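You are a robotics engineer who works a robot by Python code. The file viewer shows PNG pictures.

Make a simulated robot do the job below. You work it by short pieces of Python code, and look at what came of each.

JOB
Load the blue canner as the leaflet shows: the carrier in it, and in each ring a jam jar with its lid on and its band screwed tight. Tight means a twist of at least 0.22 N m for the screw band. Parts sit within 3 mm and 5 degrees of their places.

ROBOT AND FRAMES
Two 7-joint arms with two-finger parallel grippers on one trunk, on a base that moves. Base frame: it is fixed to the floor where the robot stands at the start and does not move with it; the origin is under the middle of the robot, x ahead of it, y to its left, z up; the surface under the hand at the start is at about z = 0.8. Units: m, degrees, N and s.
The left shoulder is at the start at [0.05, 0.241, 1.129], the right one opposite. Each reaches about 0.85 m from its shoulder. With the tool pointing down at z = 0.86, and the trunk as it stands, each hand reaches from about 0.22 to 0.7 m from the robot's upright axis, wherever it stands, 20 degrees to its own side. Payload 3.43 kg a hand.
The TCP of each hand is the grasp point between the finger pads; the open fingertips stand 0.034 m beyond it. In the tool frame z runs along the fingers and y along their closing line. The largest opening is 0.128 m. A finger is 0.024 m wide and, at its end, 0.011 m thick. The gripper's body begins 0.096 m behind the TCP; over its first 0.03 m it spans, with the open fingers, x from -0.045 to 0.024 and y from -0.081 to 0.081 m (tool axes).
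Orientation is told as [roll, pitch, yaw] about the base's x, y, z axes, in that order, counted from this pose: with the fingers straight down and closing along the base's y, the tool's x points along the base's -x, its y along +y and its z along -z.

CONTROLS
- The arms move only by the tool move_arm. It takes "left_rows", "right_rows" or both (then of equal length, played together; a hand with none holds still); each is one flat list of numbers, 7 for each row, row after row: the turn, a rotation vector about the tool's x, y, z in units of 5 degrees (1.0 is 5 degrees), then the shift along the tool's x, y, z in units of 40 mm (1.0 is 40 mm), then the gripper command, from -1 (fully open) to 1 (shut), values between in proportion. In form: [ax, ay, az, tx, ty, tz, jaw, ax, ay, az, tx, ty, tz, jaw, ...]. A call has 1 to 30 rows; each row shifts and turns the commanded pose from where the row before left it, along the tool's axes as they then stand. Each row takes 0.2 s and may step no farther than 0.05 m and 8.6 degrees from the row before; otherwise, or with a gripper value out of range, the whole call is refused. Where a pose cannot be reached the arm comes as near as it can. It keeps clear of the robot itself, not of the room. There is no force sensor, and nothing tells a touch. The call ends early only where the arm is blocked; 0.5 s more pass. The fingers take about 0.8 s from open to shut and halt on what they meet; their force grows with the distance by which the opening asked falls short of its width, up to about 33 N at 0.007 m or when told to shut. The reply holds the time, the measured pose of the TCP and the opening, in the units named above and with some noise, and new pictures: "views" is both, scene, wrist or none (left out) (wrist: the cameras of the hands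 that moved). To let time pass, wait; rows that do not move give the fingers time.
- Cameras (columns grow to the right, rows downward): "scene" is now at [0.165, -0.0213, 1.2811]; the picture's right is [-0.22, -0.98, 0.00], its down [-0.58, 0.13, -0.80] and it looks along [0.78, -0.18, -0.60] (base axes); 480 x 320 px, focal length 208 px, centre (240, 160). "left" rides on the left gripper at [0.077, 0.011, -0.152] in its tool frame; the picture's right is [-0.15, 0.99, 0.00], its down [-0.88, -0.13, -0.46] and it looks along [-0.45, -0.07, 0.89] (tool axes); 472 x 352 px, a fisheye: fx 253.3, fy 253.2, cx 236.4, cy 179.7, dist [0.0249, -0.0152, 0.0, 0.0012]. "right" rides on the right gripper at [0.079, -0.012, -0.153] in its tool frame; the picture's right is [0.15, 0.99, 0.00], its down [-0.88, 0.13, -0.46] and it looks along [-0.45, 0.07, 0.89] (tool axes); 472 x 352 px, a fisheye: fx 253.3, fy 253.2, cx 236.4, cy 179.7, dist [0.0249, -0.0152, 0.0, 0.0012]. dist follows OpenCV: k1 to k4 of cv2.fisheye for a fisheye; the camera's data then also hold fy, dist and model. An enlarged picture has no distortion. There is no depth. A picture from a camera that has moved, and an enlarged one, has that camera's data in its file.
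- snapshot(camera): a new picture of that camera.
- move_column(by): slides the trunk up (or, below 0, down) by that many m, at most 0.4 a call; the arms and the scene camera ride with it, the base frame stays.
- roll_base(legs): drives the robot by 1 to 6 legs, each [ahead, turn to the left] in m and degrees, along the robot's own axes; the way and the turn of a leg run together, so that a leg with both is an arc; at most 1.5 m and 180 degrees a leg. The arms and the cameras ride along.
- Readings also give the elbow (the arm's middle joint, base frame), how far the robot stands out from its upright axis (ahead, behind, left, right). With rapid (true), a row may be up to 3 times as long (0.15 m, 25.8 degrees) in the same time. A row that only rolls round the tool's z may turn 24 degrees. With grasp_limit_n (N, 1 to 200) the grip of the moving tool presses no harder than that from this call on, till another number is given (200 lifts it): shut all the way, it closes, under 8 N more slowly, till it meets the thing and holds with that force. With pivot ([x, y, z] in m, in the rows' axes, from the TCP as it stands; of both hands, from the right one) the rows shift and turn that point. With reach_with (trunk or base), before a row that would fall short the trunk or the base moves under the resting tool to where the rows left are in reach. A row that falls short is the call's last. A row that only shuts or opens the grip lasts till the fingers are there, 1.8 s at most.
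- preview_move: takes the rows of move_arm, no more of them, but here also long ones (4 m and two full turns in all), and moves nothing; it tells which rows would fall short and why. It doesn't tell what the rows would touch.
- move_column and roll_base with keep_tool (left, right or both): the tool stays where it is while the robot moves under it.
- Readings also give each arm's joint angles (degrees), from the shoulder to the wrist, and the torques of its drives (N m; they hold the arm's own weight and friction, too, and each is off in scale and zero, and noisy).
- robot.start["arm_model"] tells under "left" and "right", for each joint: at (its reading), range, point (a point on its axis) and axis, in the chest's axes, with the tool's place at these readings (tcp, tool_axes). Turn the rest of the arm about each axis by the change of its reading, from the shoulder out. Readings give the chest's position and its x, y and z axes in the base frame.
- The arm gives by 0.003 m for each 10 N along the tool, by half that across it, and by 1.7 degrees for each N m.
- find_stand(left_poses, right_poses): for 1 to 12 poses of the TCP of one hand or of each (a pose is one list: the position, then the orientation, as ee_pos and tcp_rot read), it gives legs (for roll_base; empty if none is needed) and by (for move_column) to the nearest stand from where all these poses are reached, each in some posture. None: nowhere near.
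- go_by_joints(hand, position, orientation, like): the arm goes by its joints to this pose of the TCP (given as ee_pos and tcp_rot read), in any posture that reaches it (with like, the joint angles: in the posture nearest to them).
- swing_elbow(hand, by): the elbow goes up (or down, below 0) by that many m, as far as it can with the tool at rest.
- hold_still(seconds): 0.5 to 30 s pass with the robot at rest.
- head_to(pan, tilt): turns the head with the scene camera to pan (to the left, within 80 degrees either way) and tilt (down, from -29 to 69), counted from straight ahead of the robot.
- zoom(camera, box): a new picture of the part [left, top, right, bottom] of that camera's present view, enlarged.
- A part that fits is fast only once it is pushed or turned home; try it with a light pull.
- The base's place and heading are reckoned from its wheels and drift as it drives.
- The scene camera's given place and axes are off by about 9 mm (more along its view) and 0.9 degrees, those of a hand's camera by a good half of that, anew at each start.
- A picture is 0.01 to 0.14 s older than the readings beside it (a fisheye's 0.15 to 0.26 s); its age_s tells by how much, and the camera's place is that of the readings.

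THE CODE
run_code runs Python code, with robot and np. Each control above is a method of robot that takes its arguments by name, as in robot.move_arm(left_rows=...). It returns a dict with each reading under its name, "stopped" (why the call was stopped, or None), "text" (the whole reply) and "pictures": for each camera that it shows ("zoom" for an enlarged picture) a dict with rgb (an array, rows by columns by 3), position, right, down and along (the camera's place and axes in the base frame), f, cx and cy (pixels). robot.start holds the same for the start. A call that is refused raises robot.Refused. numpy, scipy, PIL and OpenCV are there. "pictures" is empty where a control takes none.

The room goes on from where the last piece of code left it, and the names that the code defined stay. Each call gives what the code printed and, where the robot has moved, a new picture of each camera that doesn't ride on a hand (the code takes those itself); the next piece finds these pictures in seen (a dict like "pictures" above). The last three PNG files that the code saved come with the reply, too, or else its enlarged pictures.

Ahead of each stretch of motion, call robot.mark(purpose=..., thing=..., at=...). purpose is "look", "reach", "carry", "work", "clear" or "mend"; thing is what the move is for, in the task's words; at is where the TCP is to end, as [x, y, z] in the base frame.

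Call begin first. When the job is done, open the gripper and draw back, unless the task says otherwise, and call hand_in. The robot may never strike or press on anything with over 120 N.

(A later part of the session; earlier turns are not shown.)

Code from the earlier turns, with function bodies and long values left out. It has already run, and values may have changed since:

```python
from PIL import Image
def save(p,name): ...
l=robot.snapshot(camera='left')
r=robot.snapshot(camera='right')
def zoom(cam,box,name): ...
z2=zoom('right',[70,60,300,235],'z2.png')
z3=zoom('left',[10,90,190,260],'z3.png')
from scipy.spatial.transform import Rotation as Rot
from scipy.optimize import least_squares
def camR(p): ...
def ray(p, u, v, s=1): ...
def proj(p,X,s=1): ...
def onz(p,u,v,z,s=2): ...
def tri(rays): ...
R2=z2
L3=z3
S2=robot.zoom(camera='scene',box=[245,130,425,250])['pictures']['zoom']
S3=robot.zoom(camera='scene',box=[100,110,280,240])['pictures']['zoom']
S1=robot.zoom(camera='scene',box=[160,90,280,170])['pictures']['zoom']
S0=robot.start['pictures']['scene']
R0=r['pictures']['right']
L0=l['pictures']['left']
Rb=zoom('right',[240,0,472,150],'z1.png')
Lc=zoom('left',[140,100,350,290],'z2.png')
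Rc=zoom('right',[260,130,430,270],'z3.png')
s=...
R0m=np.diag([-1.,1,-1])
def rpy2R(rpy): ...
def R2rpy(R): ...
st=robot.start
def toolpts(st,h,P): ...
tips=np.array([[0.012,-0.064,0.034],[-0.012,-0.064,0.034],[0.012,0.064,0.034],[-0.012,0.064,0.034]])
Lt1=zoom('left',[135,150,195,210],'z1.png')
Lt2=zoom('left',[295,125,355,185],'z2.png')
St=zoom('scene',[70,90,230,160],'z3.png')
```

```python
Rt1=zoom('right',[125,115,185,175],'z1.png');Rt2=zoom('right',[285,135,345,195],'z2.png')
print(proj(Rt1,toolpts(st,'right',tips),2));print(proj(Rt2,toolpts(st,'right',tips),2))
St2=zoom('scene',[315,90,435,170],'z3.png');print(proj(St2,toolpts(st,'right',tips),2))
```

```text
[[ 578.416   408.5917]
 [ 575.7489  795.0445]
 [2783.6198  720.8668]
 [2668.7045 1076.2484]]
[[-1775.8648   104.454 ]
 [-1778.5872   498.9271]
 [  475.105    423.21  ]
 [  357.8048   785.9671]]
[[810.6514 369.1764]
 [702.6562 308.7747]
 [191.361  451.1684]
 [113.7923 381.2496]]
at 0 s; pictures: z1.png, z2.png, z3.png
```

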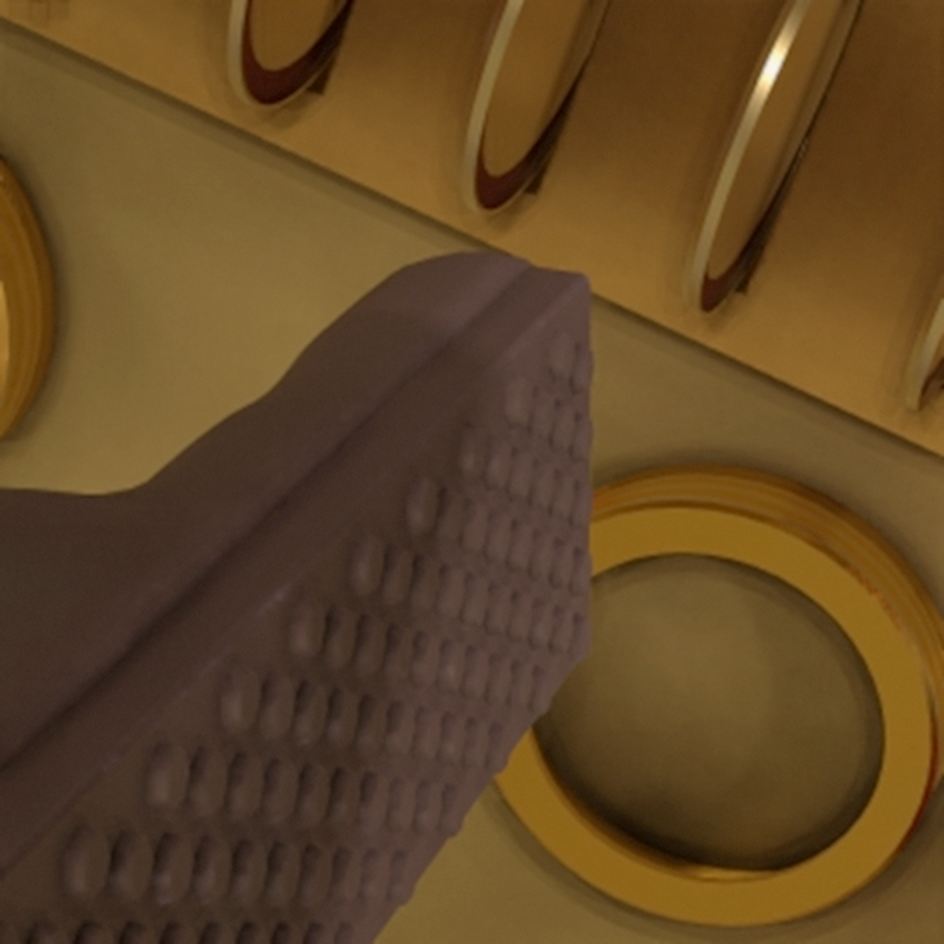

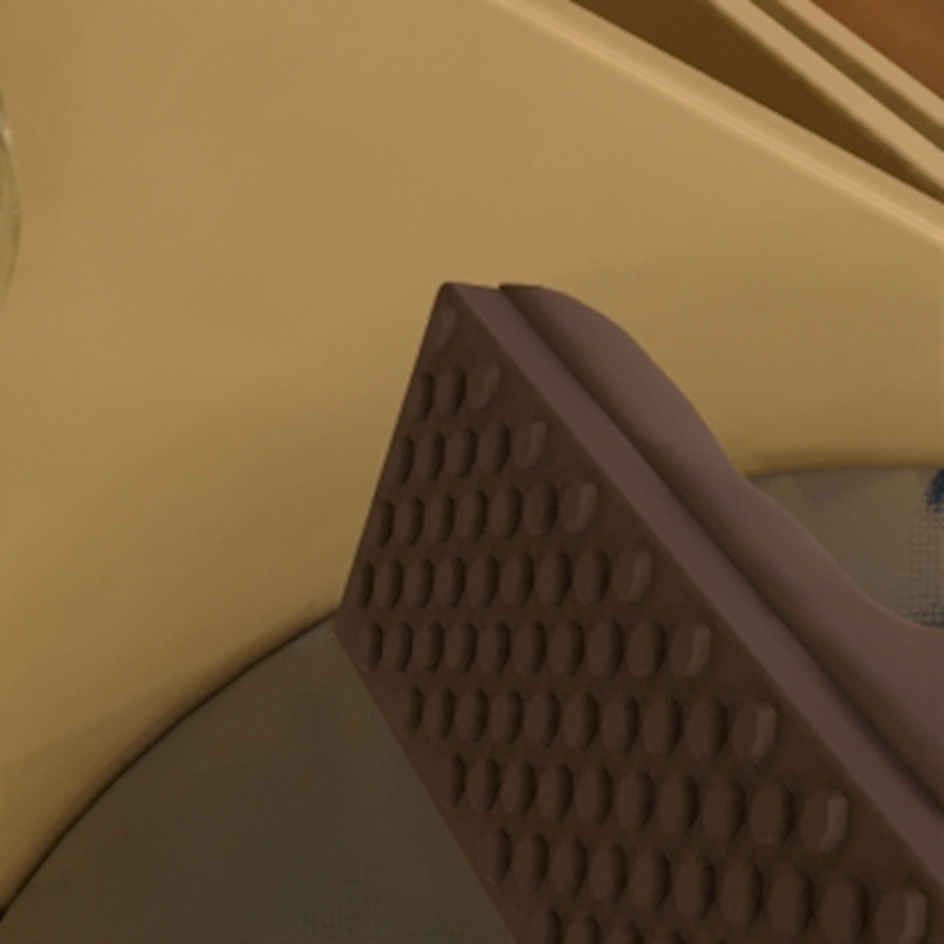

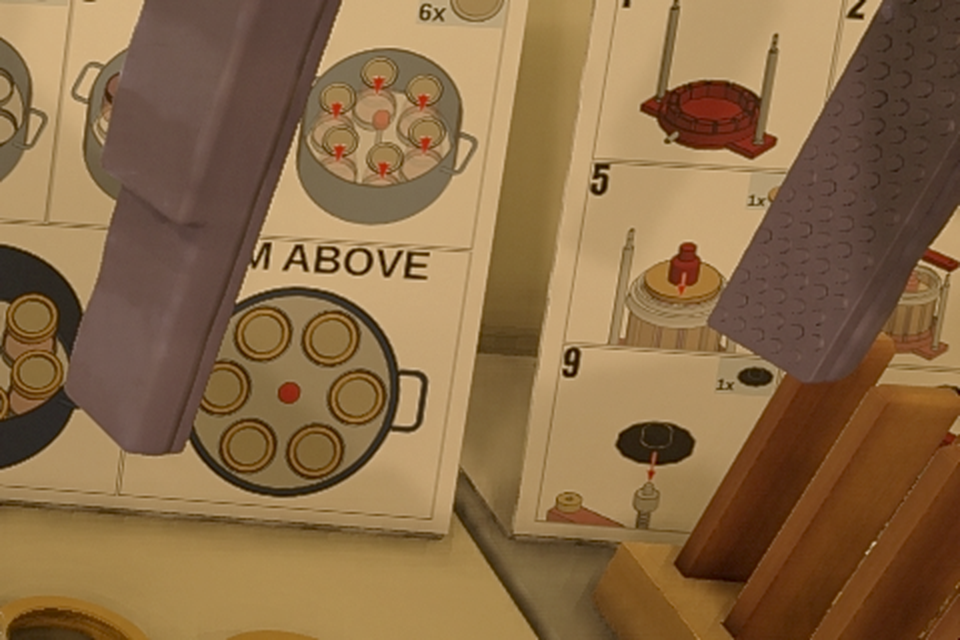

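```python
import copy, pickle
CAL={'scene':np.zeros(6),'left':np.zeros(6),'right':np.zeros(6)}
MOUNT={'left':dict(pos=np.array([0.077,0.011,-0.152])),'right':dict(pos=np.array([0.079,-0.012,-0.153]))}
# each picture gets: cam (name) and Rc (nominal axes of the unzoomed camera), so that the correction is in the camera's own frame
def tag(p,cam,base,state=None):
    p['cam']=cam; p['Rc']=camR(base); p['st']=state; return p
for p in [S0,S1,S2,S3,St,St2]: tag(p,'scene',S0,st)
for p in [L0,L3,Lc,Lt1,Lt2]: tag(p,'left',L0,st)
for p in [R0,R2,Rb,Rc,Rt1,Rt2]: tag(p,'right',R0,st)
def cor(p,cal=None):
    c=(cal or CAL)[p['cam']]; Rc_=p['Rc']
    dR=Rc_@Rot.from_rotvec(c[3:]).as_matrix()@Rc_.T
    q={k:v for k,v in p.items()}
    M=dR@camR(p); q['right'],q['down'],q['along']=M[:,0],M[:,1],M[:,2]
    q['position']=np.array(p['position'])+Rc_@c[:3]
    return q
def rays(p,uv,s=2):
    uv=np.atleast_2d(np.array(uv,float))/s
    d=np.c_[(uv[:,0]-p['cx'])/p['f'],(uv[:,1]-p['cy'])/p.get('fy',p['f']),np.ones(len(uv))]
    return d@camR(p).T
def circ_res(p,uv,c,rad,s=2,n=np.array([0,0,1.])):
    # signed distance of picture points from a circle, in radians
    o=p['position']
    def f(uv):
        d=rays(p,uv,s); t=((c-o)@n)/(d@n); X=o+d*t[:,None]
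        return np.linalg.norm(X-c,axis=1)-rad
    uv=np.array(uv,float); f0=f(uv); gx=f(uv+[0.5,0])-f(uv-[0.5,0]); gy=f(uv+[0,0.5])-f(uv-[0,0.5])
    return f0/np.hypot(gx,gy)/(s*p['f'])
tipobs=[(Lt1,'left',1,-1,492,236),(Lt1,'left',-1,-1,595,575),(Lt2,'left',1,1,302,310),(Lt2,'left',-1,1,304,655),
(Rt1,'right',1,-1,588,275),(Rt1,'right',-1,-1,590,650),(Rt2,'right',1,1,445,283),(Rt2,'right',-1,1,335,622),
(St,'left',1,1,238,426),(St,'left',-1,1,263,380),(St,'left',1,-1,815,374),(St2,'right',1,-1,806,383),(St2,'right',-1,-1,709,325),(St2,'right',1,1,186,452)]
pts={'tFR':[(R2,222,30),(L3,54,87),(S0,453*2,278*2)],
'tFL':[(Lt2,690,203),(Rc,750,421),(S3,60,604)],
'rFR':[(R2,335,220),(L3,203,222),(S2,855,600)],
'rFL':[(R2,667,387),(L3,553,280),(S2,412,547)],
'rBL':[(R2,603,517),(L3,566,420),(S2,385,407)],
'jA':[(R2,816,503),(L3,664,345),(S2,232,428)],
'jB':[(R2,595,700),(L3,583,591),(S2,318,207)],
'jC':[(R2,740,752),(S2,141,195)],
'b1':[(R2,248,447),(L3,251,443),(S2,747,373)],
'b2':[(R2,481,552),(L3,489,483),(S2,472,345)],
'b3':[(R2,430,688),(L3,520,622),(S2,423,217)],
'b4':[(L3,383,588),(S2,575,243)],'b5':[(L3,253,570),(S2,720,256)],
'dot':[(L3,342,807),(St2,289,392)]}
rim=[(Lc,[(480,289),(400,293),(300,329),(220,389),(166,465),(147,560),(160,640),(200,708),(600,307),(700,363),(770,436),(802,530),(793,615)]),
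(S3,[(500,81),(400,93),(300,126),(220,178),(177,240),(176,295),(215,350),(300,388),(400,400),(500,391),(600,359),(680,306),(728,235),(722,170),(660,113)]),
(Rc,[(540,447),(620,459),(700,499),(750,560),(763,630),(180,596),(240,540)])]
names=list(pts)
def unpack(x):
    cal={'scene':x[0:6],'left':x[6:12],'right':x[12:18]}
    return cal,x[18],x[19],x[20:24],{n:x[24+3*i:27+3*i] for i,n in enumerate(names)}
def res(x):
    cal,w,tz,rc,P=unpack(x); r_=[]
    r_+=list(cal['scene'][:3]/np.array([.005,.005,.008]))+list(cal['scene'][3:]/0.010)
    for h in ['left','right']: r_+=list(cal[h][:3]/0.0035)+list(cal[h][3:]/0.006)
    r_+=[(w-0.011)/0.001,(tz-0.034)/0.0007]
    for p,h,sx,sy,u,v in tipobs:
        X=toolpts(p['st'],h,[sx*w,sy*0.064,tz]); q=cor(p,cal)
        r_+=list((proj(q,X,2)[0]-[u,v])/(2*p['f'])/0.002)
    for n in names:
        for p,u,v in pts[n]:
            r_+=list((proj(cor(p,cal),P[n],2)[0]-[u,v])/(2*p['f'])/0.002)
    for p,uv in rim: r_+=list(circ_res(cor(p,cal),uv,rc[:3],rc[3])/0.002)
    r_+=[(P['tFR'][2]-P['tFL'][2])/0.001]+[(P[b][2]-P['b1'][2])/0.001 for b in ['b2','b3','b4','b5']]+[(P[b][2]-P['rFR'][2])/0.001 for b in ['rFL','rBL']]+[(P[b][2]-P['jA'][2])/0.001 for b in ['jB','jC']]
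    return np.array(r_)
x0=np.r_[np.zeros(18),0.011,0.034,0.64,0.03,0.95,0.16,np.concatenate([tri([ray(p,u,v,2) for p,u,v in pts[n]])[0] for n in names])]
sol=least_squares(res,x0,loss='soft_l1',x_scale=0.01)
cal,w,tz,rc,P=unpack(sol.x)
print(cal,w,tz,rc); print(P); print(np.round(sol.fun,1))
CAL={k:v.copy() for k,v in cal.items()}
```

```text
{'scene': array([ 0.001 ,  0.0018, -0.0047, -0.0045, -0.0079, -0.0207]), 'left': array([-0.002 , -0.0014, -0.0119,  0.0055, -0.0061,  0.0037]), 'right': array([-0.0012,  0.0085, -0.0042, -0.0021,  0.0072,  0.0034])} 0.01135121250567893 0.034259285485776676 [0.6395 0.0229 0.9609 0.1466]
{'tFR': array([ 0.2737, -0.5347,  0.8014]), 'tFL': array([0.5421, 0.2544, 0.8015]), 'rFR': array([ 0.3537, -0.4725,  0.8271]), 'rFL': array([ 0.4153, -0.2885,  0.8272]), 'rBL': array([ 0.4987, -0.3186,  0.8272]), 'jA': array([ 0.4488, -0.2016,  0.8936]), 'jB': array([ 0.5877, -0.3083,  0.8938]), 'jC': array([ 0.615 , -0.2157,  0.8936]), 'b1': array([ 0.4859, -0.533 ,  0.8217]), 'b2': array([ 0.5353, -0.3935,  0.8216]), 'b3': array([ 0.644 , -0.4253,  0.8215]), 'b4': array([ 0.6023, -0.5074,  0.8218]), 'b5': array([ 0.5744, -0.5901,  0.8217]), 'dot': array([ 0.7581, -0.5939,  0.865 ])}
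[ 0.2  0.4 -0.6 -0.4 -0.8 -2.1 -0.6 -0.4 -3.4  0.9 -1.   0.6 -0.4  2.4 -1.2 -0.3  1.2  0.6  0.4  0.4  0.1 -0.1 -0.1 -1.6 -0.1  0.1 -0.   0.3  0.8  0.4  0.1
 -1.  -0.9 -0.  -0.5  0.4 -0.8  0.5  0.3 -1.1 -2.1  0.3  0.4 -0.3 -0.2 -0.4  0.9 -0.5 -0.7 -2.2  0.5 -0.9 -0.9 -3.3  0.5 -0.2 -0.   0.1  0.5  0.   0.1  0.6
 -0.8  0.1 -0.3  0.7  0.3  1.2 -0.2  0.3  0.4  2.5 -0.4  0.2  0.  -0.6 -0.3 -0.2  0.8  0.4 -0.9  1.   0.   1.9 -0.3 -0.9  0.1  0.5 -0.5  0.   0.3  0.7  0.5
  0.7 -0.4 -0.9  0.4  0.6 -0.2  0.2 -0.1 -0.  -0.3 -0.3 -0.5 -0.2  0.5  0.9 -0.7 -0.1  0.   0.3  0.   0.1  0.   0.2 -0.1 -0.  -0.1 -0.   0.3 -0.3  0.4 -0.6
 -0.3  1.6  1.   0.1  0.3 -0.9  0.3  0.5  0.1 -1.7 -0.1  0.3  0.2  0.1 -0.3 -0.1  0.2  0.5  0.1  0.4 -0.3 -0.2  0.4  0.3 -0.7 -0.6 -0.2  0.1 -0.1  0.3 -0.2
 -0.4 -0.7 -0.2 -0.3 -0.  -0.1 -0.3  0.  -0.   0.1  0.   0.2 -0. ]
at 0 s; pictures: none, as the robot has not moved
```

```python
def fitcirc(obs,c0,r0,z=None,r=None):
    def f(x):
        c=np.array([x[0],x[1],z if z is not None else x[2]]); rr=r if r is not None else x[3]
        return np.concatenate([circ_res(cor(p),uv,c,rr) for p,uv in obs]+[[1e-6*(x[2]-c0[2]),1e-6*(x[3]-r0)]])*1000
    s=least_squares(f,np.r_[c0,r0],x_scale=0.01,loss='soft_l1')
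    x=s.x.copy()
    if z is not None: x[2]=z
    if r is not None: x[3]=r
    return x,np.std(s.fun)
q=cor(S1)
for zz in [0.825,0.83]:
    print('ring a',fitcirc([(S1,[(583,318),(650,284),(722,320),(655,353),(610,292),(700,342)])],[1,-.2,zz],.03,z=zz))
    print('ring b',fitcirc([(S1,[(647,398),(725,357),(802,402),(725,444),(680,365),(775,435)])],[1,-.2,zz],.03,z=zz))
print('plate',fitcirc([(S1,[(660,567),(740,535),(785,490),(805,435),(795,375),(740,338)])],[1,-.2,.8],.13,z=0.803))
for zz in [0.96,0.98,1.0]: print('knob',onz(q,543,140,zz))
print('jar6',fitcirc([(S1,[(193,168),(250,143),(308,166),(252,197)])],[1,0,.9],.03,z=0.898))
print('band top outer',fitcirc([(Rt1,[(700,506),(600,524),(850,568),(932,740),(880,875),(740,925),(600,887),(500,780)])],[.535,-.39,.82],.03,z=0.82))
print('band top inner',fitcirc([(Rt1,[(690,553),(600,570),(820,600),(885,735),(845,830),(740,868),(630,838),(540,720)])],[.535,-.39,.82],.03,z=0.82))
JA=zoom('scene',[262,192,322,250],'z1.png'); tag(JA,'scene',S0,st)
LL=zoom('left',[20,110,105,165],'z2.png'); tag(LL,'left',L0,st)
RL=zoom('right',[120,65,230,160],'z3.png'); tag(RL,'right',R0,st)
```

```text
ring a (array([ 0.979 , -0.2015,  0.825 ,  0.0394]), np.float64(0.42454655022171234))
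ring b (array([ 0.9825, -0.2467,  0.825 ,  0.11  ]), np.float64(16.353245675350067))
ring a (array([ 0.9701, -0.1996,  0.83  ,  0.039 ]), np.float64(0.4245465489648355))
ring b (array([ 0.9736, -0.2442,  0.83  ,  0.1088]), np.float64(16.353206030571695))
plate (array([ 0.92  , -0.1211,  0.803 ,  0.1498]), np.float64(1.8294469053220697))
knob [ 0.9208 -0.1327  0.96  ]
knob [ 0.8736 -0.1258  0.98  ]
knob [ 0.8265 -0.1189  1.    ]
jar6 (array([-17.8464,   2.5375,   0.898 ,  19.0721]), np.float64(9.510073578690415))
band top outer (array([ 0.5372, -0.3956,  0.82  ,  0.0355]), np.float64(0.5458598282540957))
band top inner (array([ 0.5356, -0.3952,  0.82  ,  0.027 ]), np.float64(0.6281373771623315))
at 0 s; pictures: z1.png, z2.png, z3.png
```

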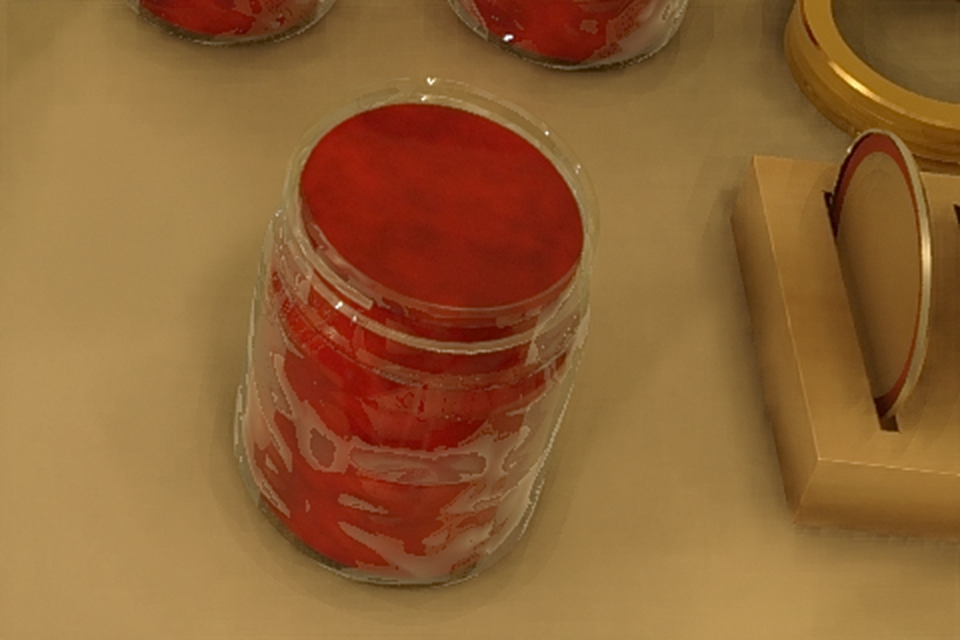

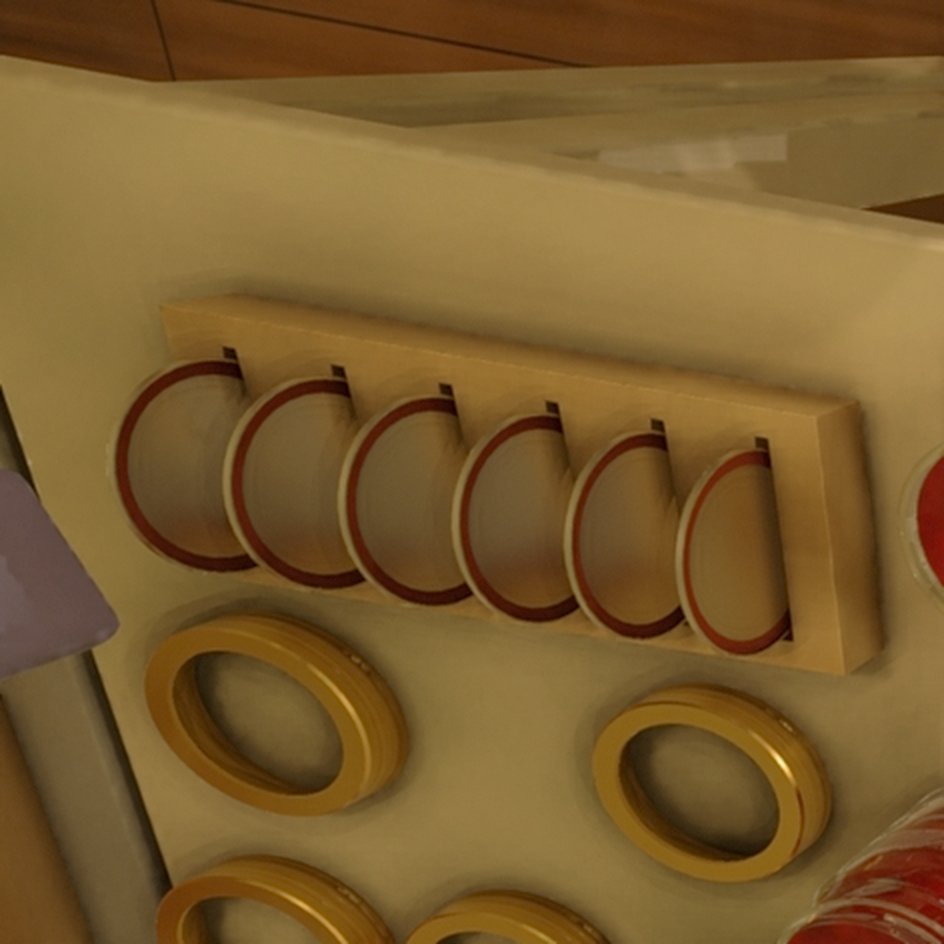

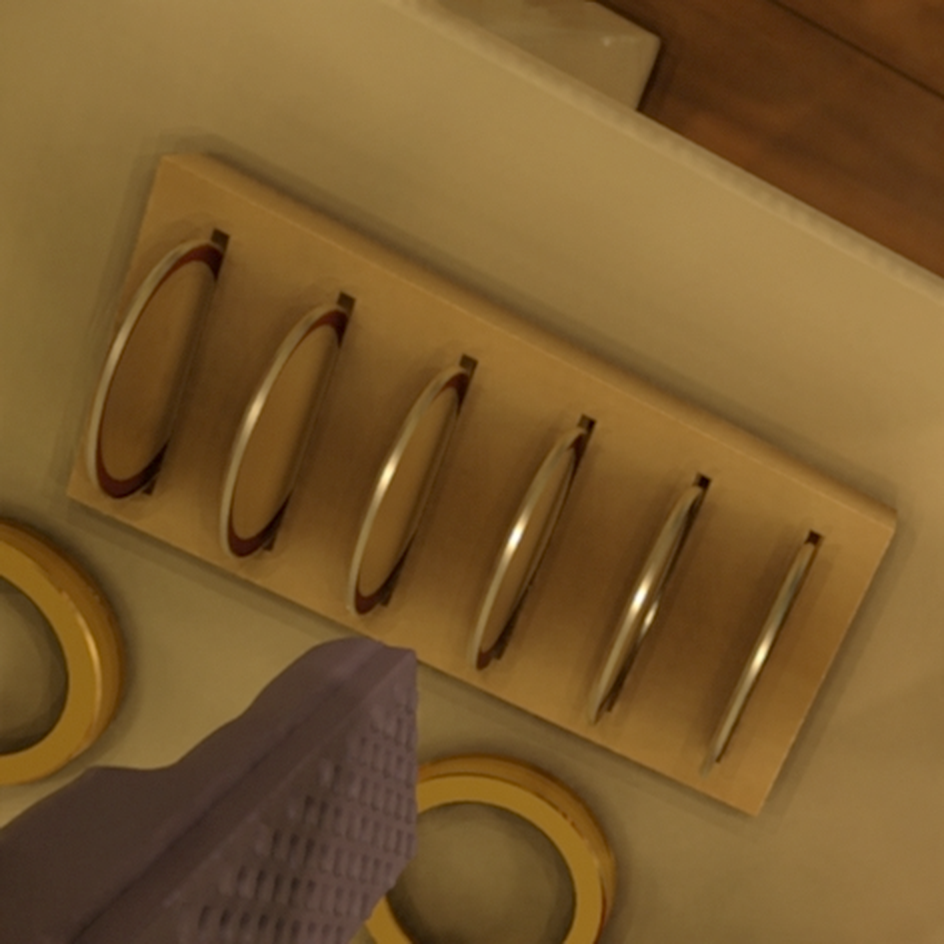

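```python
def fitcirc(obs,c0=None,r0=None,z=None,r=None):
    if c0 is None:
        p,uv=obs[0]; X=np.array([onz(cor(p),u,v,z) for u,v in uv])
        A=np.c_[2*X[:,:2],np.ones(len(X))]; s=np.linalg.lstsq(A,(X[:,:2]**2).sum(1),rcond=None)[0]
        c0=np.r_[s[:2],z]; r0=np.sqrt(s[2]+s[0]**2+s[1]**2)
    def f(x):
        c=np.array([x[0],x[1],z if z is not None else x[2]]); rr=r if r is not None else x[3]
        return np.concatenate([circ_res(cor(p),uv,c,rr) for p,uv in obs]+[[1e-6*(x[2]-c0[2]),1e-6*(x[3]-r0)]])*1000
    s=least_squares(f,np.r_[c0,r0],x_scale=0.01,loss='soft_l1')
    x=s.x.copy()
    if z is not None: x[2]=z
    if r is not None: x[3]=r
    return x,round(float(np.std(s.fun)),2)
print('ring a',fitcirc([(S1,[(583,318),(650,284),(722,320),(655,353),(610,292),(700,342)])],z=0.828))
print('ring b',fitcirc([(S1,[(647,398),(725,357),(802,402),(725,444),(680,365),(775,435)])],z=0.828))
print('jar6',fitcirc([(S1,[(193,168),(250,143),(308,166),(252,197)])],z=0.9))
print('jam',fitcirc([(JA,[(300,185),(340,122),(420,103),(520,133),(583,230),(550,285),(470,308),(350,265)])],z=0.8936))
for zz in [0.898,0.9,0.902,0.904]: print('rim',fitcirc([(JA,[(287,170),(330,104),(430,79),(545,127),(598,220),(575,280),(470,320),(350,278)])],z=zz))
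print('bottom',fitcirc([(JA,[(235,440),(258,505),(320,565),(410,587),(490,560),(535,510)])],z=0.805))
q=cor(RL)
sl=[(221,231),(347,295),(469,357),(587,417),(703,476),(815,533)]
print([onz(q,u,v,0.827) for u,v in sl]); print(onz(q,150,494,0.827),onz(q,270,549,.827),onz(q,385,604,.827))
print([onz(q,u,v,0.827) for u,v in [(160,157),(897,523),(757,815),(68,497)]])
print('slot w',onz(q,214,229,.827)-onz(q,230,235,.827))
th=np.radians(-18.6); U=np.array([np.cos(th),np.sin(th),0]); V=np.array([-np.sin(th),np.cos(th),0])
def fitlid(obs,c0):
    def f(x): return np.concatenate([circ_res(cor(p),uv,x[:3],x[3],n=V) for p,uv in obs])*1000
    s=least_squares(f,np.r_[c0,0.032],x_scale=0.01); return s.x,np.std(s.fun)
print(fitlid([(LL,[(222,357),(170,366),(125,405),(108,465),(125,525),(175,563),(225,572)]),(RL,[(200,239),(160,260),(115,330),(88,420),(90,475),(115,499),(145,487)])],[0.4,-.47,.84]))
print(fitlid([(LL,[(760,447),(720,455),(688,500),(677,555),(688,615),(720,648),(755,654)]),(JA,[(835,180),(855,138),(880,129),(915,165),(931,270),(922,360),(895,415)])],[0.45,-.32,.84]))
print(np.degrees(np.arctan2(*(P['tFL']-P['tFR'])[[0,1]])))
```

```text
ring a (array([ 0.9736, -0.2004,  0.828 ,  0.0392]), 0.42)
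ring b (array([ 0.8799, -0.2191,  0.828 ,  0.0412]), 0.79)
jar6 (array([1.0475, 0.0128, 0.9   , 0.0324]), 1.15)
jam (array([ 0.4512, -0.2027,  0.8936,  0.0285]), 1.42)
rim (array([ 0.4497, -0.2014,  0.898 ,  0.0323]), 0.44)
rim (array([ 0.4482, -0.2004,  0.9   ,  0.0321]), 0.44)
rim (array([ 0.4467, -0.1995,  0.902 ,  0.0319]), 0.44)
rim (array([ 0.4452, -0.1986,  0.904 ,  0.0318]), 0.44)
bottom (array([ 0.4503, -0.2023,  0.805 ,  0.0356]), 0.86)
[array([ 0.368, -0.46 ,  0.827]), array([ 0.3783, -0.4299,  0.827 ]), array([ 0.3885, -0.3999,  0.827 ]), array([ 0.3987, -0.3701,  0.827 ]), array([ 0.4091, -0.3398,  0.827 ]), array([ 0.4194, -0.3098,  0.827 ])]
[ 0.4343 -0.4807  0.827 ] [ 0.4441 -0.4505  0.827 ] [ 0.4544 -0.4208  0.827 ]
[array([ 0.3536, -0.4738,  0.827 ]), array([ 0.4137, -0.2889,  0.827 ]), array([ 0.4995, -0.3178,  0.827 ]), array([ 0.4381, -0.5016,  0.827 ])]
slot w [-0.0008 -0.0038  0.    ]
(array([ 0.4006, -0.4723,  0.8407,  0.0337]), np.float64(1.686205395357925))
(array([ 0.4511, -0.3207,  0.8404,  0.0339]), np.float64(1.1638055409883272))
18.788768152529084
at 0 s; pictures: none, as the robot has not moved
```

```python
import time
AM=robot.start['arm_model']
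def rotm(a,t):
    K=np.array([[0,-a[2],a[1]],[a[2],0,-a[0]],[-a[1],a[0],0]]); return np.eye(3)+np.sin(t)*K+(1-np.cos(t))*K@K
ARM={}
for h in AM:
    m=AM[h]; ax=np.array(m['axis']); ax/=np.linalg.norm(ax,axis=1)[:,None]
    ARM[h]=dict(at=np.radians(m['at']),rng=np.radians(m['range']),pt=np.array(m['point']),ax=ax,tcp=np.array(m['tcp']),R=np.array(m['tool_axes']).T)
def fk(h,q,full=False):
    m=ARM[h]; R=np.eye(3); t=np.zeros(3); pts_=[];axs=[]
    for i in range(7):
        pts_.append(R@m['pt'][i]+t); axs.append(R@m['ax'][i])
        Ri=rotm(m['ax'][i],q[i]-m['at'][i]); t=t+R@(m['pt'][i]-Ri@m['pt'][i]); R=R@Ri
    p=R@m['tcp']+t; Rt=R@m['R']
    if full: return p,Rt,np.array(pts_),np.array(axs)
    return p,Rt
def ik(h,p,R,q0,iters=60,center=0.05,margin=3):
    m=ARM[h]; q=np.array(q0,float); lo=m['rng'][:,0]+np.radians(margin); hi=m['rng'][:,1]-np.radians(margin); mid=(lo+hi)/2; half=(hi-lo)/2
    for it in range(iters):
        pp,RR,P_,A=fk(h,q,True)
        e=np.r_[p-pp,0.2*Rot.from_matrix(R@RR.T).as_rotvec()]
        if np.linalg.norm(e)<2e-4 and it>8: break
        J=np.r_[np.cross(A,pp-P_).T,0.2*A.T]
        act=np.ones(7,bool)
        for k in range(3):
            Jk=J*act; Ji=Jk.T@np.linalg.inv(Jk@Jk.T+1e-4*np.eye(6))
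            dq=Ji@e+(np.eye(7)-Ji@Jk)@(-center*act*((q-mid)/half)**3*(it<iters-15))
            bad=((q<=lo+1e-9)&(dq<0))|((q>=hi-1e-9)&(dq>0))
            if not bad.any(): break
            act&=~bad
        n=np.abs(dq).max()
        if n>0.3: dq*=0.3/n
        q=np.clip(q+dq,lo,hi)
    pp,RR=fk(h,q); e=np.r_[p-pp,0.2*Rot.from_matrix(R@RR.T).as_rotvec()]
    return q,np.linalg.norm(e)
for h in ARM:
    p_,R_,P_,A_=fk(h,ARM[h]['at'],True); print(h,np.linalg.norm(P_[3]-P_[1]),np.linalg.norm(P_[5]-P_[3]),np.linalg.norm(p_-P_[5]))
    print(fk(h,np.zeros(7),True)[2:],fk(h,np.zeros(7))[1])
q=cor(Rb)
for u,v in [(262,480),(330,515),(420,540),(500,547),(600,528),(700,490),(815,435),(440,310),(600,380),(944,450),(60,655),(120,660),(265,685)]:
    print((u,v),[onz(q,u,v,z_)[:2] for z_ in (0.15,0.7,0.8,0.9,1.0,1.1)])
```

```text
left 0.31060016097870913 0.3007031925337674 0.2360001059321796
(array([[ 0.05  ,  0.1768,  0.    ],
       [ 0.05  ,  0.2412,  0.    ],
       [ 0.05  ,  0.2412, -0.093 ],
       [ 0.07  ,  0.2411, -0.31  ],
       [ 0.05  ,  0.2411, -0.406 ],
       [ 0.05  ,  0.2411, -0.61  ],
       [ 0.0499,  0.2411, -0.665 ]]), array([[ 0.    , -1.    ,  0.    ],
       [ 1.    ,  0.    , -0.    ],
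       [-0.    , -0.    ,  1.    ],
       [ 0.0001, -1.    , -0.0001],
       [ 0.0001, -0.0001,  1.    ],
       [ 0.    , -1.    , -0.    ],
       [ 0.0002,  0.    ,  1.    ]])) [[-1.     -0.0001 -0.0002]
 [-0.0001  1.     -0.    ]
 [ 0.0002 -0.     -1.    ]]
right 0.31065931500600463 0.30066004057739365 0.23600002118643973
(array([[ 0.05  , -0.1767,  0.    ],
       [ 0.05  , -0.2411,  0.    ],
       [ 0.05  , -0.2411, -0.093 ],
       [ 0.07  , -0.2411, -0.31  ],
       [ 0.05  , -0.2411, -0.406 ],
       [ 0.05  , -0.2411, -0.61  ],
       [ 0.05  , -0.2411, -0.665 ]]), array([[ 0.    , -1.    ,  0.    ],
       [-1.    ,  0.    ,  0.    ],
       [-0.    , -0.0001, -1.    ],
       [-0.    , -1.    ,  0.0001],
       [-0.0001, -0.0001, -1.    ],
       [-0.0001, -1.    ,  0.0001],
       [-0.0001, -0.0001, -1.    ]])) [[-1.     -0.     -0.0001]
 [-0.      1.     -0.0001]
 [ 0.0001 -0.0001 -1.    ]]
(262, 480) [array([-0.1782,  0.1754]), array([ 0.0495, -0.0399]), array([ 0.0909, -0.0791]), array([ 0.1323, -0.1182]), array([ 0.1737, -0.1573]), array([ 0.2151, -0.1965])]
(330, 515) [array([-0.1503,  0.3301]), array([0.0643, 0.0421]), array([ 0.1033, -0.0102]), array([ 0.1423, -0.0626]), array([ 0.1813, -0.115 ]), array([ 0.2203, -0.1673])]
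(420, 540) [array([-0.1419,  0.5291]), array([0.0687, 0.1476]), array([0.107 , 0.0783]), array([0.1453, 0.0089]), array([ 0.1836, -0.0604]), array([ 0.2219, -0.1298])]
(500, 547) [array([-0.1559,  0.697 ]), array([0.0613, 0.2367]), array([0.1008, 0.153 ]), array([0.1403, 0.0693]), array([ 0.1798, -0.0144]), array([ 0.2193, -0.0981])]
(600, 528) [array([-0.2122,  0.8769]), array([0.0314, 0.332 ]), array([0.0757, 0.233 ]), array([0.12  , 0.1339]), array([0.1643, 0.0348]), array([ 0.2086, -0.0642])]
(700, 490) [array([-0.2912,  1.0277]), array([-0.0105,  0.412 ]), array([0.0406, 0.3   ]), array([0.0916, 0.1881]), array([0.1427, 0.0762]), array([ 0.1937, -0.0358])]
(815, 435) [array([-0.3897,  1.1761]), array([-0.0627,  0.4907]), array([-0.0032,  0.3661]), array([0.0563, 0.2414]), array([0.1157, 0.1168]), array([ 0.1752, -0.0078])]
(440, 310) [array([-0.4237,  0.388 ]), array([-0.0807,  0.0728]), array([-0.0183,  0.0155]), array([ 0.044 , -0.0418]), array([ 0.1064, -0.0991]), array([ 0.1688, -0.1564])]
(600, 380) [array([-0.392 ,  0.7223]), array([-0.0639,  0.2501]), array([-0.0042,  0.1642]), array([0.0554, 0.0783]), array([ 0.1151, -0.0075]), array([ 0.1747, -0.0934])]
(944, 450) [array([-0.4089,  1.4396]), array([-0.0729,  0.6304]), array([-0.0118,  0.4832]), array([0.0493, 0.3361]), array([0.1104, 0.189 ]), array([0.1716, 0.0419])]
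(60, 655) [array([ 0.1554, -0.1494]), array([ 0.2263, -0.2121]), array([ 0.2392, -0.2235]), array([ 0.2521, -0.2349]), array([ 0.265 , -0.2463]), array([ 0.2779, -0.2577])]
(120, 660) [array([ 0.1449, -0.0152]), array([ 0.2208, -0.1409]), array([ 0.2346, -0.1638]), array([ 0.2484, -0.1867]), array([ 0.2622, -0.2095]), array([ 0.276 , -0.2324])]
(265, 685) [array([0.143 , 0.3254]), array([0.2198, 0.0396]), array([ 0.2337, -0.0123]), array([ 0.2477, -0.0643]), array([ 0.2616, -0.1163]), array([ 0.2756, -0.1682])]
at 0 s; pictures: none, as the robot has not moved
```

```python
def Rz(a): return rotm(np.array([0,0,1.]),np.radians(a))
def tool(yaw,tilt=0):
    # yaw about z; tilt>0: fingers point toward the yaw direction (hand leans back), about the closing axis
    return Rz(yaw)@rotm(np.array([0,1.,0]),np.radians(-tilt))@R0m
print(tool(0,30)[:,2])
rng=np.random.default_rng(0)
def bestik(h,p,R,n=6,seed=None):
    m=ARM[h]; best=None
    seeds=[np.radians([30,40,0,80,0,-30,0]),m['at']]+[rng.uniform(m['rng'][:,0],m['rng'][:,1]) for i in range(n)]
    if seed is not None: seeds=[seed]+seeds
    for q0 in seeds:
        q,e=ik(h,p,R,q0,iters=50,center=0.15)
        if e<1e-3:
            mg=np.degrees(np.minimum(q-m['rng'][:,0],m['rng'][:,1]-q)).min()
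            if best is None or mg>best[1]: best=(q,mg)
    return best
def stand_eval(u0,v0,hd,zc):
    Rb_=Rz(hd); o=np.array([u0,v0,zc]); out={}
    def t(h,name,c,R,back=0.026):
        p=np.array(c)-R[:,2]*back
        b=bestik(h,Rb_.T@(p-o),Rb_.T@R,n=2); out[name]=None if b is None else int(b[1])
    t('left','car',[0.904,0.172,0.95],tool(-10,30),0.01); t('left','carup',[0.89,0.172,1.13],tool(-10,30),0.01); t('left','carin',[0.598,0.228,0.955],tool(-10,30),.01)
    t('left','j6',[0.9875,0.35,0.888],tool(10,30)); t('left','j6up',[0.95,0.35,1.08],tool(10,30))
    for v in [-0.318,-0.16]: t('right','lid%.2f'%v,[0.531,v,0.8405],tool(90,62))
    t('right','b5',[0.734,-0.374,0.812],tool(-30)); t('right','b3',[0.747,-0.195,0.812],tool(-30))
    for a in [30,90,150,210,270,330]:
        c=[0.598+0.095*np.cos(np.radians(a)),0.228+0.095*np.sin(np.radians(a)),0.9]
        t('right','L%d'%a,c,tool(a,-28)@np.eye(3) if False else tool(a,28)); t('right','B%d'%a,c,tool(a if abs((a+180)%360-180)<=90 else a-180))
    return out
t0=time.time()
for u0,v0,hd,zc in [(0.24,0.15,0,1.129),(0.24,0.1,0,1.129),(0.24,0.2,0,1.129),(0.24,0.15,0,1.2)]:
    print((u0,v0,hd,zc),stand_eval(u0,v0,hd,zc),time.time()-t0)
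```

```text
[ 0.5    0.    -0.866]
(0.24, 0.15, 0, 1.129) {'car': 33, 'carup': 27, 'carin': None, 'j6': 40, 'j6up': 28, 'lid-0.32': 17, 'lid-0.16': 25, 'b5': 25, 'b3': 23, 'L30': 25, 'B30': 10, 'L90': 21, 'B90': 4, 'L150': 24, 'B150': None, 'L210': 10, 'B210': 20, 'L270': None, 'B270': 2, 'L330': None, 'B330': 26} 2.435635566711426
(0.24, 0.1, 0, 1.129) {'car': 41, 'carup': 36, 'carin': None, 'j6': 46, 'j6up': 31, 'lid-0.32': 25, 'lid-0.16': 34, 'b5': 16, 'b3': 4, 'L30': 11, 'B30': None, 'L90': 14, 'B90': None, 'L150': 13, 'B150': 3, 'L210': 7, 'B210': 20, 'L270': None, 'B270': 19, 'L330': None, 'B330': 6} 4.805548429489136
(0.24, 0.2, 0, 1.129) {'car': 24, 'carup': 19, 'carin': 9, 'j6': 33, 'j6up': 28, 'lid-0.32': 3, 'lid-0.16': 27, 'b5': 33, 'b3': 23, 'L30': 14, 'B30': 13, 'L90': 36, 'B90': 13, 'L150': 16, 'B150': None, 'L210': 4, 'B210': 19, 'L270': None, 'B270': None, 'L330': 24, 'B330': None} 7.270212411880493
(0.24, 0.15, 0, 1.2) {'car': 33, 'carup': 32, 'carin': None, 'j6': 38, 'j6up': 33, 'lid-0.32': None, 'lid-0.16': 25, 'b5': 9, 'b3': 40, 'L30': 22, 'B30': 11, 'L90': 21, 'B90': 4, 'L150': 24, 'B150': None, 'L210': 11, 'B210': 26, 'L270': None, 'B270': None, 'L330': None, 'B330': 22} 9.728417873382568
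at 0 s; pictures: none, as the robot has not moved
```

```python
SH={'left':np.array([0.05,0.2412,0]),'right':np.array([0.05,-0.2412,0])}
SG={'left':np.array([-1,1,1,-1,1,-1,1.]),'right':np.array([-1,-1,-1,-1,-1,-1,-1.])}
a1=np.array([0.02,0,-0.31]); a2=np.array([-0.02,0,-0.30]); l1=np.linalg.norm(a1); l2=np.linalg.norm(a2); off=np.arctan2(.02,.31)+np.arctan2(.02,.30)
PSI=np.radians(np.arange(0,360,4.))
def aik(h,p,R,psi=PSI):
    W=p-0.236*R[:,2]; d=W-SH[h]; D=np.linalg.norm(d)
    c=(D*D-l1*l1-l2*l2)/(2*l1*l2)
    if c>1: return np.zeros((0,7)),np.zeros((0,3)),np.zeros(0)
    q4=np.arccos(c)+off
    R4=rotm(np.array([0,-1.,0]),q4); w0=a1+R4@a2; w0/=D; n=d/D
    y0=np.array([0,1.,0]); B0=np.array([w0,y0,np.cross(w0,y0)]).T
    e1=np.cross([0,0,1.],n); e1/=np.linalg.norm(e1); e2=np.cross(n,e1)
    Y=np.cos(psi)[:,None]*e1+np.sin(psi)[:,None]*e2
    B=np.stack([np.tile(n,(len(psi),1)),Y,np.cross(n,Y)],axis=2); Rs=B@B0.T
    E=SH[h]+Rs@a1
    s=Rot.from_matrix(Rs).as_euler('YXZ'); Rw=np.transpose(Rs@R4,(0,2,1))@R@R0m.T
    w=Rot.from_matrix(Rw).as_euler('ZYZ')
    wrap=lambda a:(a+np.pi)%(2*np.pi)-np.pi
    Q=[];EE=[]
    for s_ in (s,np.c_[s[:,0]+np.pi,np.pi-s[:,1],s[:,2]+np.pi]):
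        for w_ in (w,np.c_[w[:,0]+np.pi,-w[:,1],w[:,2]+np.pi]):
            Q.append(wrap(np.c_[s_,np.full(len(psi),-q4),w_]*SG[h])); EE.append(E)
    Q=np.concatenate(Q); EE=np.concatenate(EE); m=ARM[h]
    mg=np.degrees(np.minimum(Q-m['rng'][:,0],m['rng'][:,1]-Q))
    return Q,EE,mg
import warnings; warnings.filterwarnings('ignore')
for h in ARM:
    Q,E,mg=aik(h,ARM[h]['tcp'],ARM[h]['R']); i=np.argmin(np.abs(Q-ARM[h]['at']).max(1)); print(np.degrees(Q[i]),E[i])
def margin(h,p,R,j7=False):
    Q,E,mg=aik(h,p,R)
    if len(Q)==0: return -99
    m=mg[:,:7 if j7 else 6].min(1)
    sg=1 if h=='left' else -1
    ok=(E[:,1]*sg>0.2)|(E[:,0]>0.24)
    return int(m[ok].max())
def stand_eval(u0,v0,hd,zc):
    Rb_=Rz(hd); o=np.array([u0,v0,zc]); out=[]
    def t(h,name,c,R,back=0.026):
        p=np.array(c)-R[:,2]*back
        out.append('%s:%d'%(name,margin(h,Rb_.T@(p-o),Rb_.T@R)))
    t('left','car',[0.904,0.172,0.95],tool(-10,20),0.01); t('left','up',[0.89,0.172,1.13],tool(-10,20),0.01); t('left','over',[0.598,0.228,1.13],tool(-10,20),.01);t('left','in',[0.598,0.228,0.955],tool(-10,20),.01)
    t('left','j6',[0.9875,0.35,0.888],tool(10,25)); t('left','up',[0.95,0.35,1.08],tool(10,25)); t('left','over',[0.68,0.275,1.08],tool(20,25))
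    t('right','jover',[0.598,0.133,1.08],tool(0)); t('right','jover',[0.516,0.18,1.08],tool(0))
    for v in [-0.318,-0.16]: t('right','lid',[0.531,v,0.8405],tool(90,62))
    t('right','b5',[0.734,-0.374,0.812],tool(-30))
    for a in [30,90,150,210,270,330]:
        c=[0.598+0.095*np.cos(np.radians(a)),0.228+0.095*np.sin(np.radians(a)),0.9]
        t('right','L%d'%a,c,tool(a,28)); t('right','B',c,tool(a))
    return ' '.join(out)
for u0 in [0.15,0.2,0.24]:
  for v0 in [0.1,0.2]:
    for zc in [1.129,1.22]:
        print((u0,v0,zc),stand_eval(u0,v0,0,zc))
```

```text
[ 117.1065   11.364   -77.4415   72.1252  111.7445 -113.823    68.503 ] [0.322  0.2831 0.1441]
[ -14.8254  140.0943   38.2628   99.2863  -40.3093   93.469  -144.9615] [ 0.1281 -0.4306  0.2335]
(0.15, 0.1, 1.129) car:-99 up:-99 over:30 in:22 j6:-99 up:-99 over:30 jover:23 jover:21 lid:22 lid:48 b5:36 L30:15 B:-99 L90:16 B:-99 L150:11 B:4 L210:5 B:22 L270:3 B:28 L330:9 B:11
(0.15, 0.1, 1.22) car:-99 up:-99 over:28 in:22 j6:-99 up:-99 over:35 jover:27 jover:22 lid:21 lid:51 b5:27 L30:14 B:-99 L90:15 B:-99 L150:10 B:4 L210:4 B:22 L270:3 B:28 L330:8 B:10
(0.15, 0.2, 1.129) car:-99 up:-99 over:32 in:32 j6:-99 up:-99 over:33 jover:27 jover:29 lid:-99 lid:32 b5:-99 L30:33 B:12 L90:35 B:11 L150:31 B:23 L210:21 B:35 L270:19 B:37 L330:26 B:30
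(0.15, 0.2, 1.22) car:-99 up:-99 over:37 in:31 j6:-99 up:-99 over:35 jover:34 jover:37 lid:-99 lid:34 b5:-99 L30:33 B:12 L90:34 B:11 L150:30 B:23 L210:21 B:35 L270:19 B:39 L330:26 B:30
(0.2, 0.1, 1.129) car:25 up:-99 over:29 in:12 j6:-99 up:-99 over:29 jover:26 jover:22 lid:24 lid:40 b5:37 L30:16 B:-6 L90:18 B:-8 L150:15 B:4 L210:9 B:22 L270:6 B:30 L330:11 B:17
(0.2, 0.1, 1.22) car:25 up:24 over:18 in:12 j6:-99 up:28 over:27 jover:29 jover:22 lid:27 lid:52 b5:45 L30:16 B:-7 L90:18 B:-8 L150:14 B:4 L210:8 B:22 L270:6 B:30 L330:10 B:17
(0.2, 0.2, 1.129) car:-99 up:-99 over:30 in:23 j6:-99 up:-99 over:32 jover:29 jover:29 lid:0 lid:34 b5:35 L30:35 B:18 L90:37 B:14 L150:33 B:23 L210:24 B:25 L270:20 B:35 L330:26 B:34
(0.2, 0.2, 1.22) car:-99 up:-99 over:28 in:22 j6:-99 up:15 over:34 jover:36 jover:30 lid:-99 lid:38 b5:21 L30:34 B:18 L90:36 B:14 L150:33 B:23 L210:25 B:26 L270:21 B:36 L330:26 B:35
(0.24, 0.1, 1.129) car:34 up:26 over:23 in:5 j6:36 up:35 over:27 jover:28 jover:22 lid:29 lid:34 b5:36 L30:16 B:0 L90:19 B:-5 L150:16 B:3 L210:10 B:20 L270:7 B:31 L330:11 B:20
(0.24, 0.1, 1.22) car:34 up:33 over:11 in:4 j6:31 up:41 over:19 jover:30 jover:22 lid:30 lid:46 b5:46 L30:16 B:0 L90:19 B:-6 L150:16 B:3 L210:10 B:20 L270:7 B:31 L330:11 B:20
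(0.24, 0.2, 1.129) car:15 up:-99 over:29 in:16 j6:27 up:29 over:30 jover:28 jover:29 lid:6 lid:40 b5:36 L30:33 B:21 L90:36 B:14 L150:34 B:21 L210:26 B:19 L270:22 B:27 L330:26 B:36
(0.24, 0.2, 1.22) car:15 up:14 over:22 in:15 j6:20 up:36 over:29 jover:31 jover:23 lid:-99 lid:40 b5:45 L30:35 B:21 L90:37 B:14 L150:34 B:21 L210:26 B:19 L270:21 B:28 L330:25 B:37
at 0 s; pictures: none, as the robot has not moved
```

```python
for hd in [-10,0,10,19]:
  for u0,v0 in [(0.235,0.10),(0.235,0.14),(0.235,0.18)]:
    for zc in [1.15]:
        print((u0,v0,hd,zc),stand_eval(u0,v0,hd,zc))
```

```text
(0.235, 0.1, -10, 1.15) car:42 up:32 over:14 in:-3 j6:49 up:35 over:18 jover:19 jover:13 lid:26 lid:43 b5:38 L30:5 B:-21 L90:7 B:-20 L150:3 B:-6 L210:-2 B:11 L270:-3 B:20 L330:0 B:6
(0.235, 0.14, -10, 1.15) car:42 up:33 over:17 in:0 j6:47 up:34 over:21 jover:26 jover:21 lid:18 lid:45 b5:38 L30:12 B:-6 L90:15 B:-9 L150:11 B:1 L210:6 B:18 L270:3 B:27 L330:7 B:14
(0.235, 0.18, -10, 1.15) car:39 up:31 over:21 in:5 j6:46 up:35 over:25 jover:31 jover:28 lid:8 lid:39 b5:38 L30:20 B:2 L90:22 B:-1 L150:18 B:8 L210:13 B:26 L270:10 B:33 L330:14 B:21
(0.235, 0.1, 0, 1.15) car:34 up:28 over:21 in:5 j6:32 up:37 over:26 jover:29 jover:22 lid:27 lid:37 b5:38 L30:16 B:0 L90:19 B:-6 L150:16 B:3 L210:10 B:20 L270:7 B:31 L330:11 B:20
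(0.235, 0.14, 0, 1.15) car:27 up:20 over:24 in:9 j6:31 up:36 over:29 jover:32 jover:30 lid:19 lid:44 b5:39 L30:23 B:9 L90:26 B:2 L150:23 B:11 L210:17 B:28 L270:13 B:36 L330:17 B:27
(0.235, 0.18, 0, 1.15) car:19 up:7 over:28 in:13 j6:26 up:33 over:31 jover:31 jover:32 lid:11 lid:43 b5:38 L30:31 B:17 L90:33 B:11 L150:31 B:18 L210:23 B:22 L270:19 B:30 L330:23 B:33
(0.235, 0.1, 10, 1.15) car:11 up:-99 over:28 in:13 j6:-99 up:-99 over:34 jover:32 jover:31 lid:29 lid:33 b5:38 L30:27 B:15 L90:31 B:7 L150:28 B:14 L210:22 B:29 L270:16 B:32 L330:20 B:33
(0.235, 0.14, 10, 1.15) car:-99 up:-99 over:31 in:17 j6:-99 up:-99 over:34 jover:31 jover:32 lid:21 lid:40 b5:38 L30:34 B:24 L90:37 B:15 L150:36 B:20 L210:28 B:21 L270:22 B:26 L330:26 B:37
(0.235, 0.18, 10, 1.15) car:-99 up:-99 over:33 in:21 j6:-99 up:-99 over:34 jover:29 jover:27 lid:11 lid:42 b5:39 L30:29 B:30 L90:30 B:23 L150:37 B:27 L210:33 B:14 L270:26 B:21 L330:30 B:37
(0.235, 0.1, 19, 1.15) car:-99 up:-99 over:35 in:21 j6:-99 up:-99 over:37 jover:29 jover:32 lid:27 lid:32 b5:47 L30:35 B:28 L90:36 B:19 L150:40 B:23 L210:32 B:22 L270:24 B:24 L330:28 B:37
(0.235, 0.14, 19, 1.15) car:-99 up:-99 over:36 in:24 j6:-99 up:-99 over:32 jover:28 jover:26 lid:19 lid:34 b5:46 L30:27 B:35 L90:28 B:26 L150:35 B:29 L210:33 B:14 L270:26 B:18 L330:29 B:38
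(0.235, 0.18, 19, 1.15) car:-99 up:-99 over:31 in:29 j6:-99 up:-99 over:26 jover:25 jover:20 lid:8 lid:35 b5:47 L30:20 B:37 L90:22 B:33 L150:28 B:25 L210:33 B:7 L270:25 B:12 L330:25 B:34
at 0 s; pictures: none, as the robot has not moved
```

```python
TH=-18.8; U=Rz(TH)[:,0]; V=Rz(TH)[:,1]
q=cor(S0)
for u,v in [(168,68),(271,73)]:
    o,d=ray(q,u,v,1); t=(0.8-o@U)/(d@U); print('leaflet top',o+t*d)
def endpose(legs,x=-0.0032,y=0.0012,t=0.):
    for s,a in legs:
        a=np.radians(a); c=s*np.sinc(a/2/np.pi); x+=c*np.cos(t+a/2); y+=c*np.sin(t+a/2); t+=a
    return np.array([x,y,np.degrees(t)])
goal=0.235*U+0.16*V
f=lambda x:np.r_[endpose([(x[0],x[2]),(x[1],TH-x[2])])[:2]-goal[:2],0.001*(x[2]/x[0]-(x[2]-TH)/x[1])/100]
s=least_squares(f,[0.12,0.17,40],x_scale=[.01,.01,1]).x; legs=[[round(s[0],3),round(s[2],1)],[round(s[1],3),round(TH-s[2],1)]]
print(legs,endpose(legs),goal)
robot.mark(purpose='reach',thing='carrier',at=[0.91,-0.129,0.96])
rr=robot.roll_base(legs=legs); print(rr['text'])
```

```text
leaflet top [0.8644 0.0566 1.1235]
leaflet top [ 0.7638 -0.2387  1.1227]
[[np.float64(0.122), np.float64(41.1)], [np.float64(0.177), np.float64(-59.9)]] [  0.2745   0.0758 -18.8   ] [0.274  0.0757 0.    ]
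time_s: 5.3
left_ee_pos: [0.703, -0.0368, 1.1643]
left_tcp_rot: [-0.1, 0.0, -19.1]
left_opening: 0.1279
left_joint angles: [117.0, 11.4, -77.2, 72.3, 111.6, -113.9, 68.7]
left_joint torques: [11.91, 2.3, 6.79, -1.35, 0.15, -0.14, -0.17]
left_elbow: [0.6754, 0.234, 1.2718]
right_ee_pos: [0.5481, -0.3074, 1.1614]
right_tcp_rot: [0.0, 0.0, -19.1]
right_opening: 0.128
right_joint angles: [-16.0, 139.1, 40.2, 99.2, -41.4, 94.4, -143.9]
right_joint torques: [7.87, 6.86, 5.44, -6.09, 0.07, 0.12, -0.21]
right_elbow: [0.2589, -0.3849, 1.3582]
trunk travel left (down, up): [-0.3, 0.101]
robot x, y, heading: [0.2742, 0.0712, -19.4]
stands out: [0.484, 0.28, 0.351, 0.509]
chest position: [0.2764, 0.0717, 1.1288]
chest axes: [[0.9451, -0.3268, -0.0002], [0.3268, 0.9451, 0.0001], [0.0001, -0.0001, 1.0]]
head pan, tilt: [-12.6, 36.7]
at 5 s; pictures: scene
```

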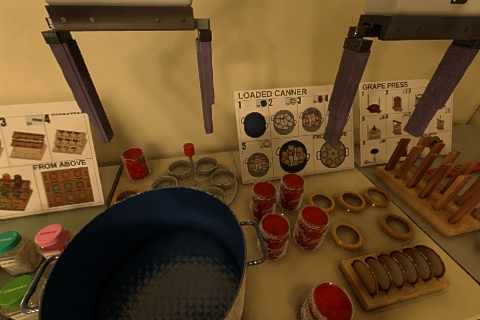

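```python
ST=rr
_base={}
def setstate(s):
    global ST; ST=s; _base.clear()
def basepic(cam):
    if cam not in _base:
        p=robot.snapshot(camera=cam)['pictures'][cam]; tag(p,cam,p,ST); _base[cam]=p
    return _base[cam]
def grab(cam,box):
    b=basepic(cam); z=robot.zoom(camera=cam,box=[float(x) for x in box])['pictures']['zoom']; return tag(z,cam,b,ST)
from PIL import ImageDraw
def show(p,name,curves=(),s=2,g=0.7,dots=()):
    a=np.asarray(p['rgb']).astype(float)/255
    im=Image.fromarray((255*a**g).astype(np.uint8)).resize((a.shape[1]*s,a.shape[0]*s),Image.LANCZOS); d=ImageDraw.Draw(im); q=cor(p)
    for C in curves:
        for u,v in proj(q,C,s): d.ellipse([u-1,v-1,u+1,v+1],fill=(0,255,255))
    for u,v in dots: d.ellipse([u-1,v-1,u+1,v+1],fill=(0,255,0))
    if name: im.save(name)
    return im
def circ(c,r,n=None,N=48):
    t=np.linspace(0,2*np.pi,N,endpoint=False)
    if n is None: e1,e2=np.array([1.,0,0]),np.array([0,1.,0])
    else:
        n=np.array(n,float); e1=np.cross(n,[0,0,1.]) if abs(n[2])<0.9 else np.cross(n,[0,1.,0]); e1/=np.linalg.norm(e1); e2=np.cross(n,e1)
    return np.array(c)+r*(np.cos(t)[:,None]*e1+np.sin(t)[:,None]*e2)
def around(cam,X,rad,minw=None):
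    b=cor(basepic(cam)); X=np.array(X,float); u,v=proj(b,X)[0]
    e=proj(b,X+rad*np.r_[np.eye(3),-np.eye(3)])-[u,v]; w=np.abs(e).max()
    H,W=b['rgb'].shape[:2]; w=max(w,minw or 12)
    return grab(cam,[max(0,u-w),max(0,v-w),min(W,u+w),min(H,v+w)])
setstate(rr)
for h in ['left','right']:
    for s_,p in [(st,L0 if h=='left' else R0),(rr,basepic(h))]:
        R_=rpy2R(s_[h+'_tcp_rot']); print(h,R_.T@(p['position']-np.array(s_[h+'_ee_pos'])),(R_.T@camR(p)).ravel())
A1=grab('scene',[105,130,255,230]); show(A1,'z1.png')
A2=grab('scene',[10,170,280,320]); show(A2,'z2.png')
A3=basepic('left'); show(A3,'z3.png')
```

```text
left [ 0.0775  0.0104 -0.1508] [-0.1462 -0.8796 -0.4526  0.9893 -0.1306 -0.0656 -0.0015 -0.4574  0.8893]
left [ 0.0755  0.0104 -0.1514] [-0.1423 -0.8802 -0.4527  0.9898 -0.1278 -0.0628 -0.0026 -0.457   0.8895]
right [ 0.0801 -0.0127 -0.153 ] [ 0.1473 -0.8797 -0.4521  0.9891  0.1321  0.0653  0.0023 -0.4568  0.8896]
right [ 0.0791 -0.0118 -0.153 ] [ 0.1461 -0.8806 -0.4508  0.9893  0.1299  0.0668 -0.0002 -0.4557  0.8901]
at 5 s; pictures: z1.png, z2.png, z3.png
```

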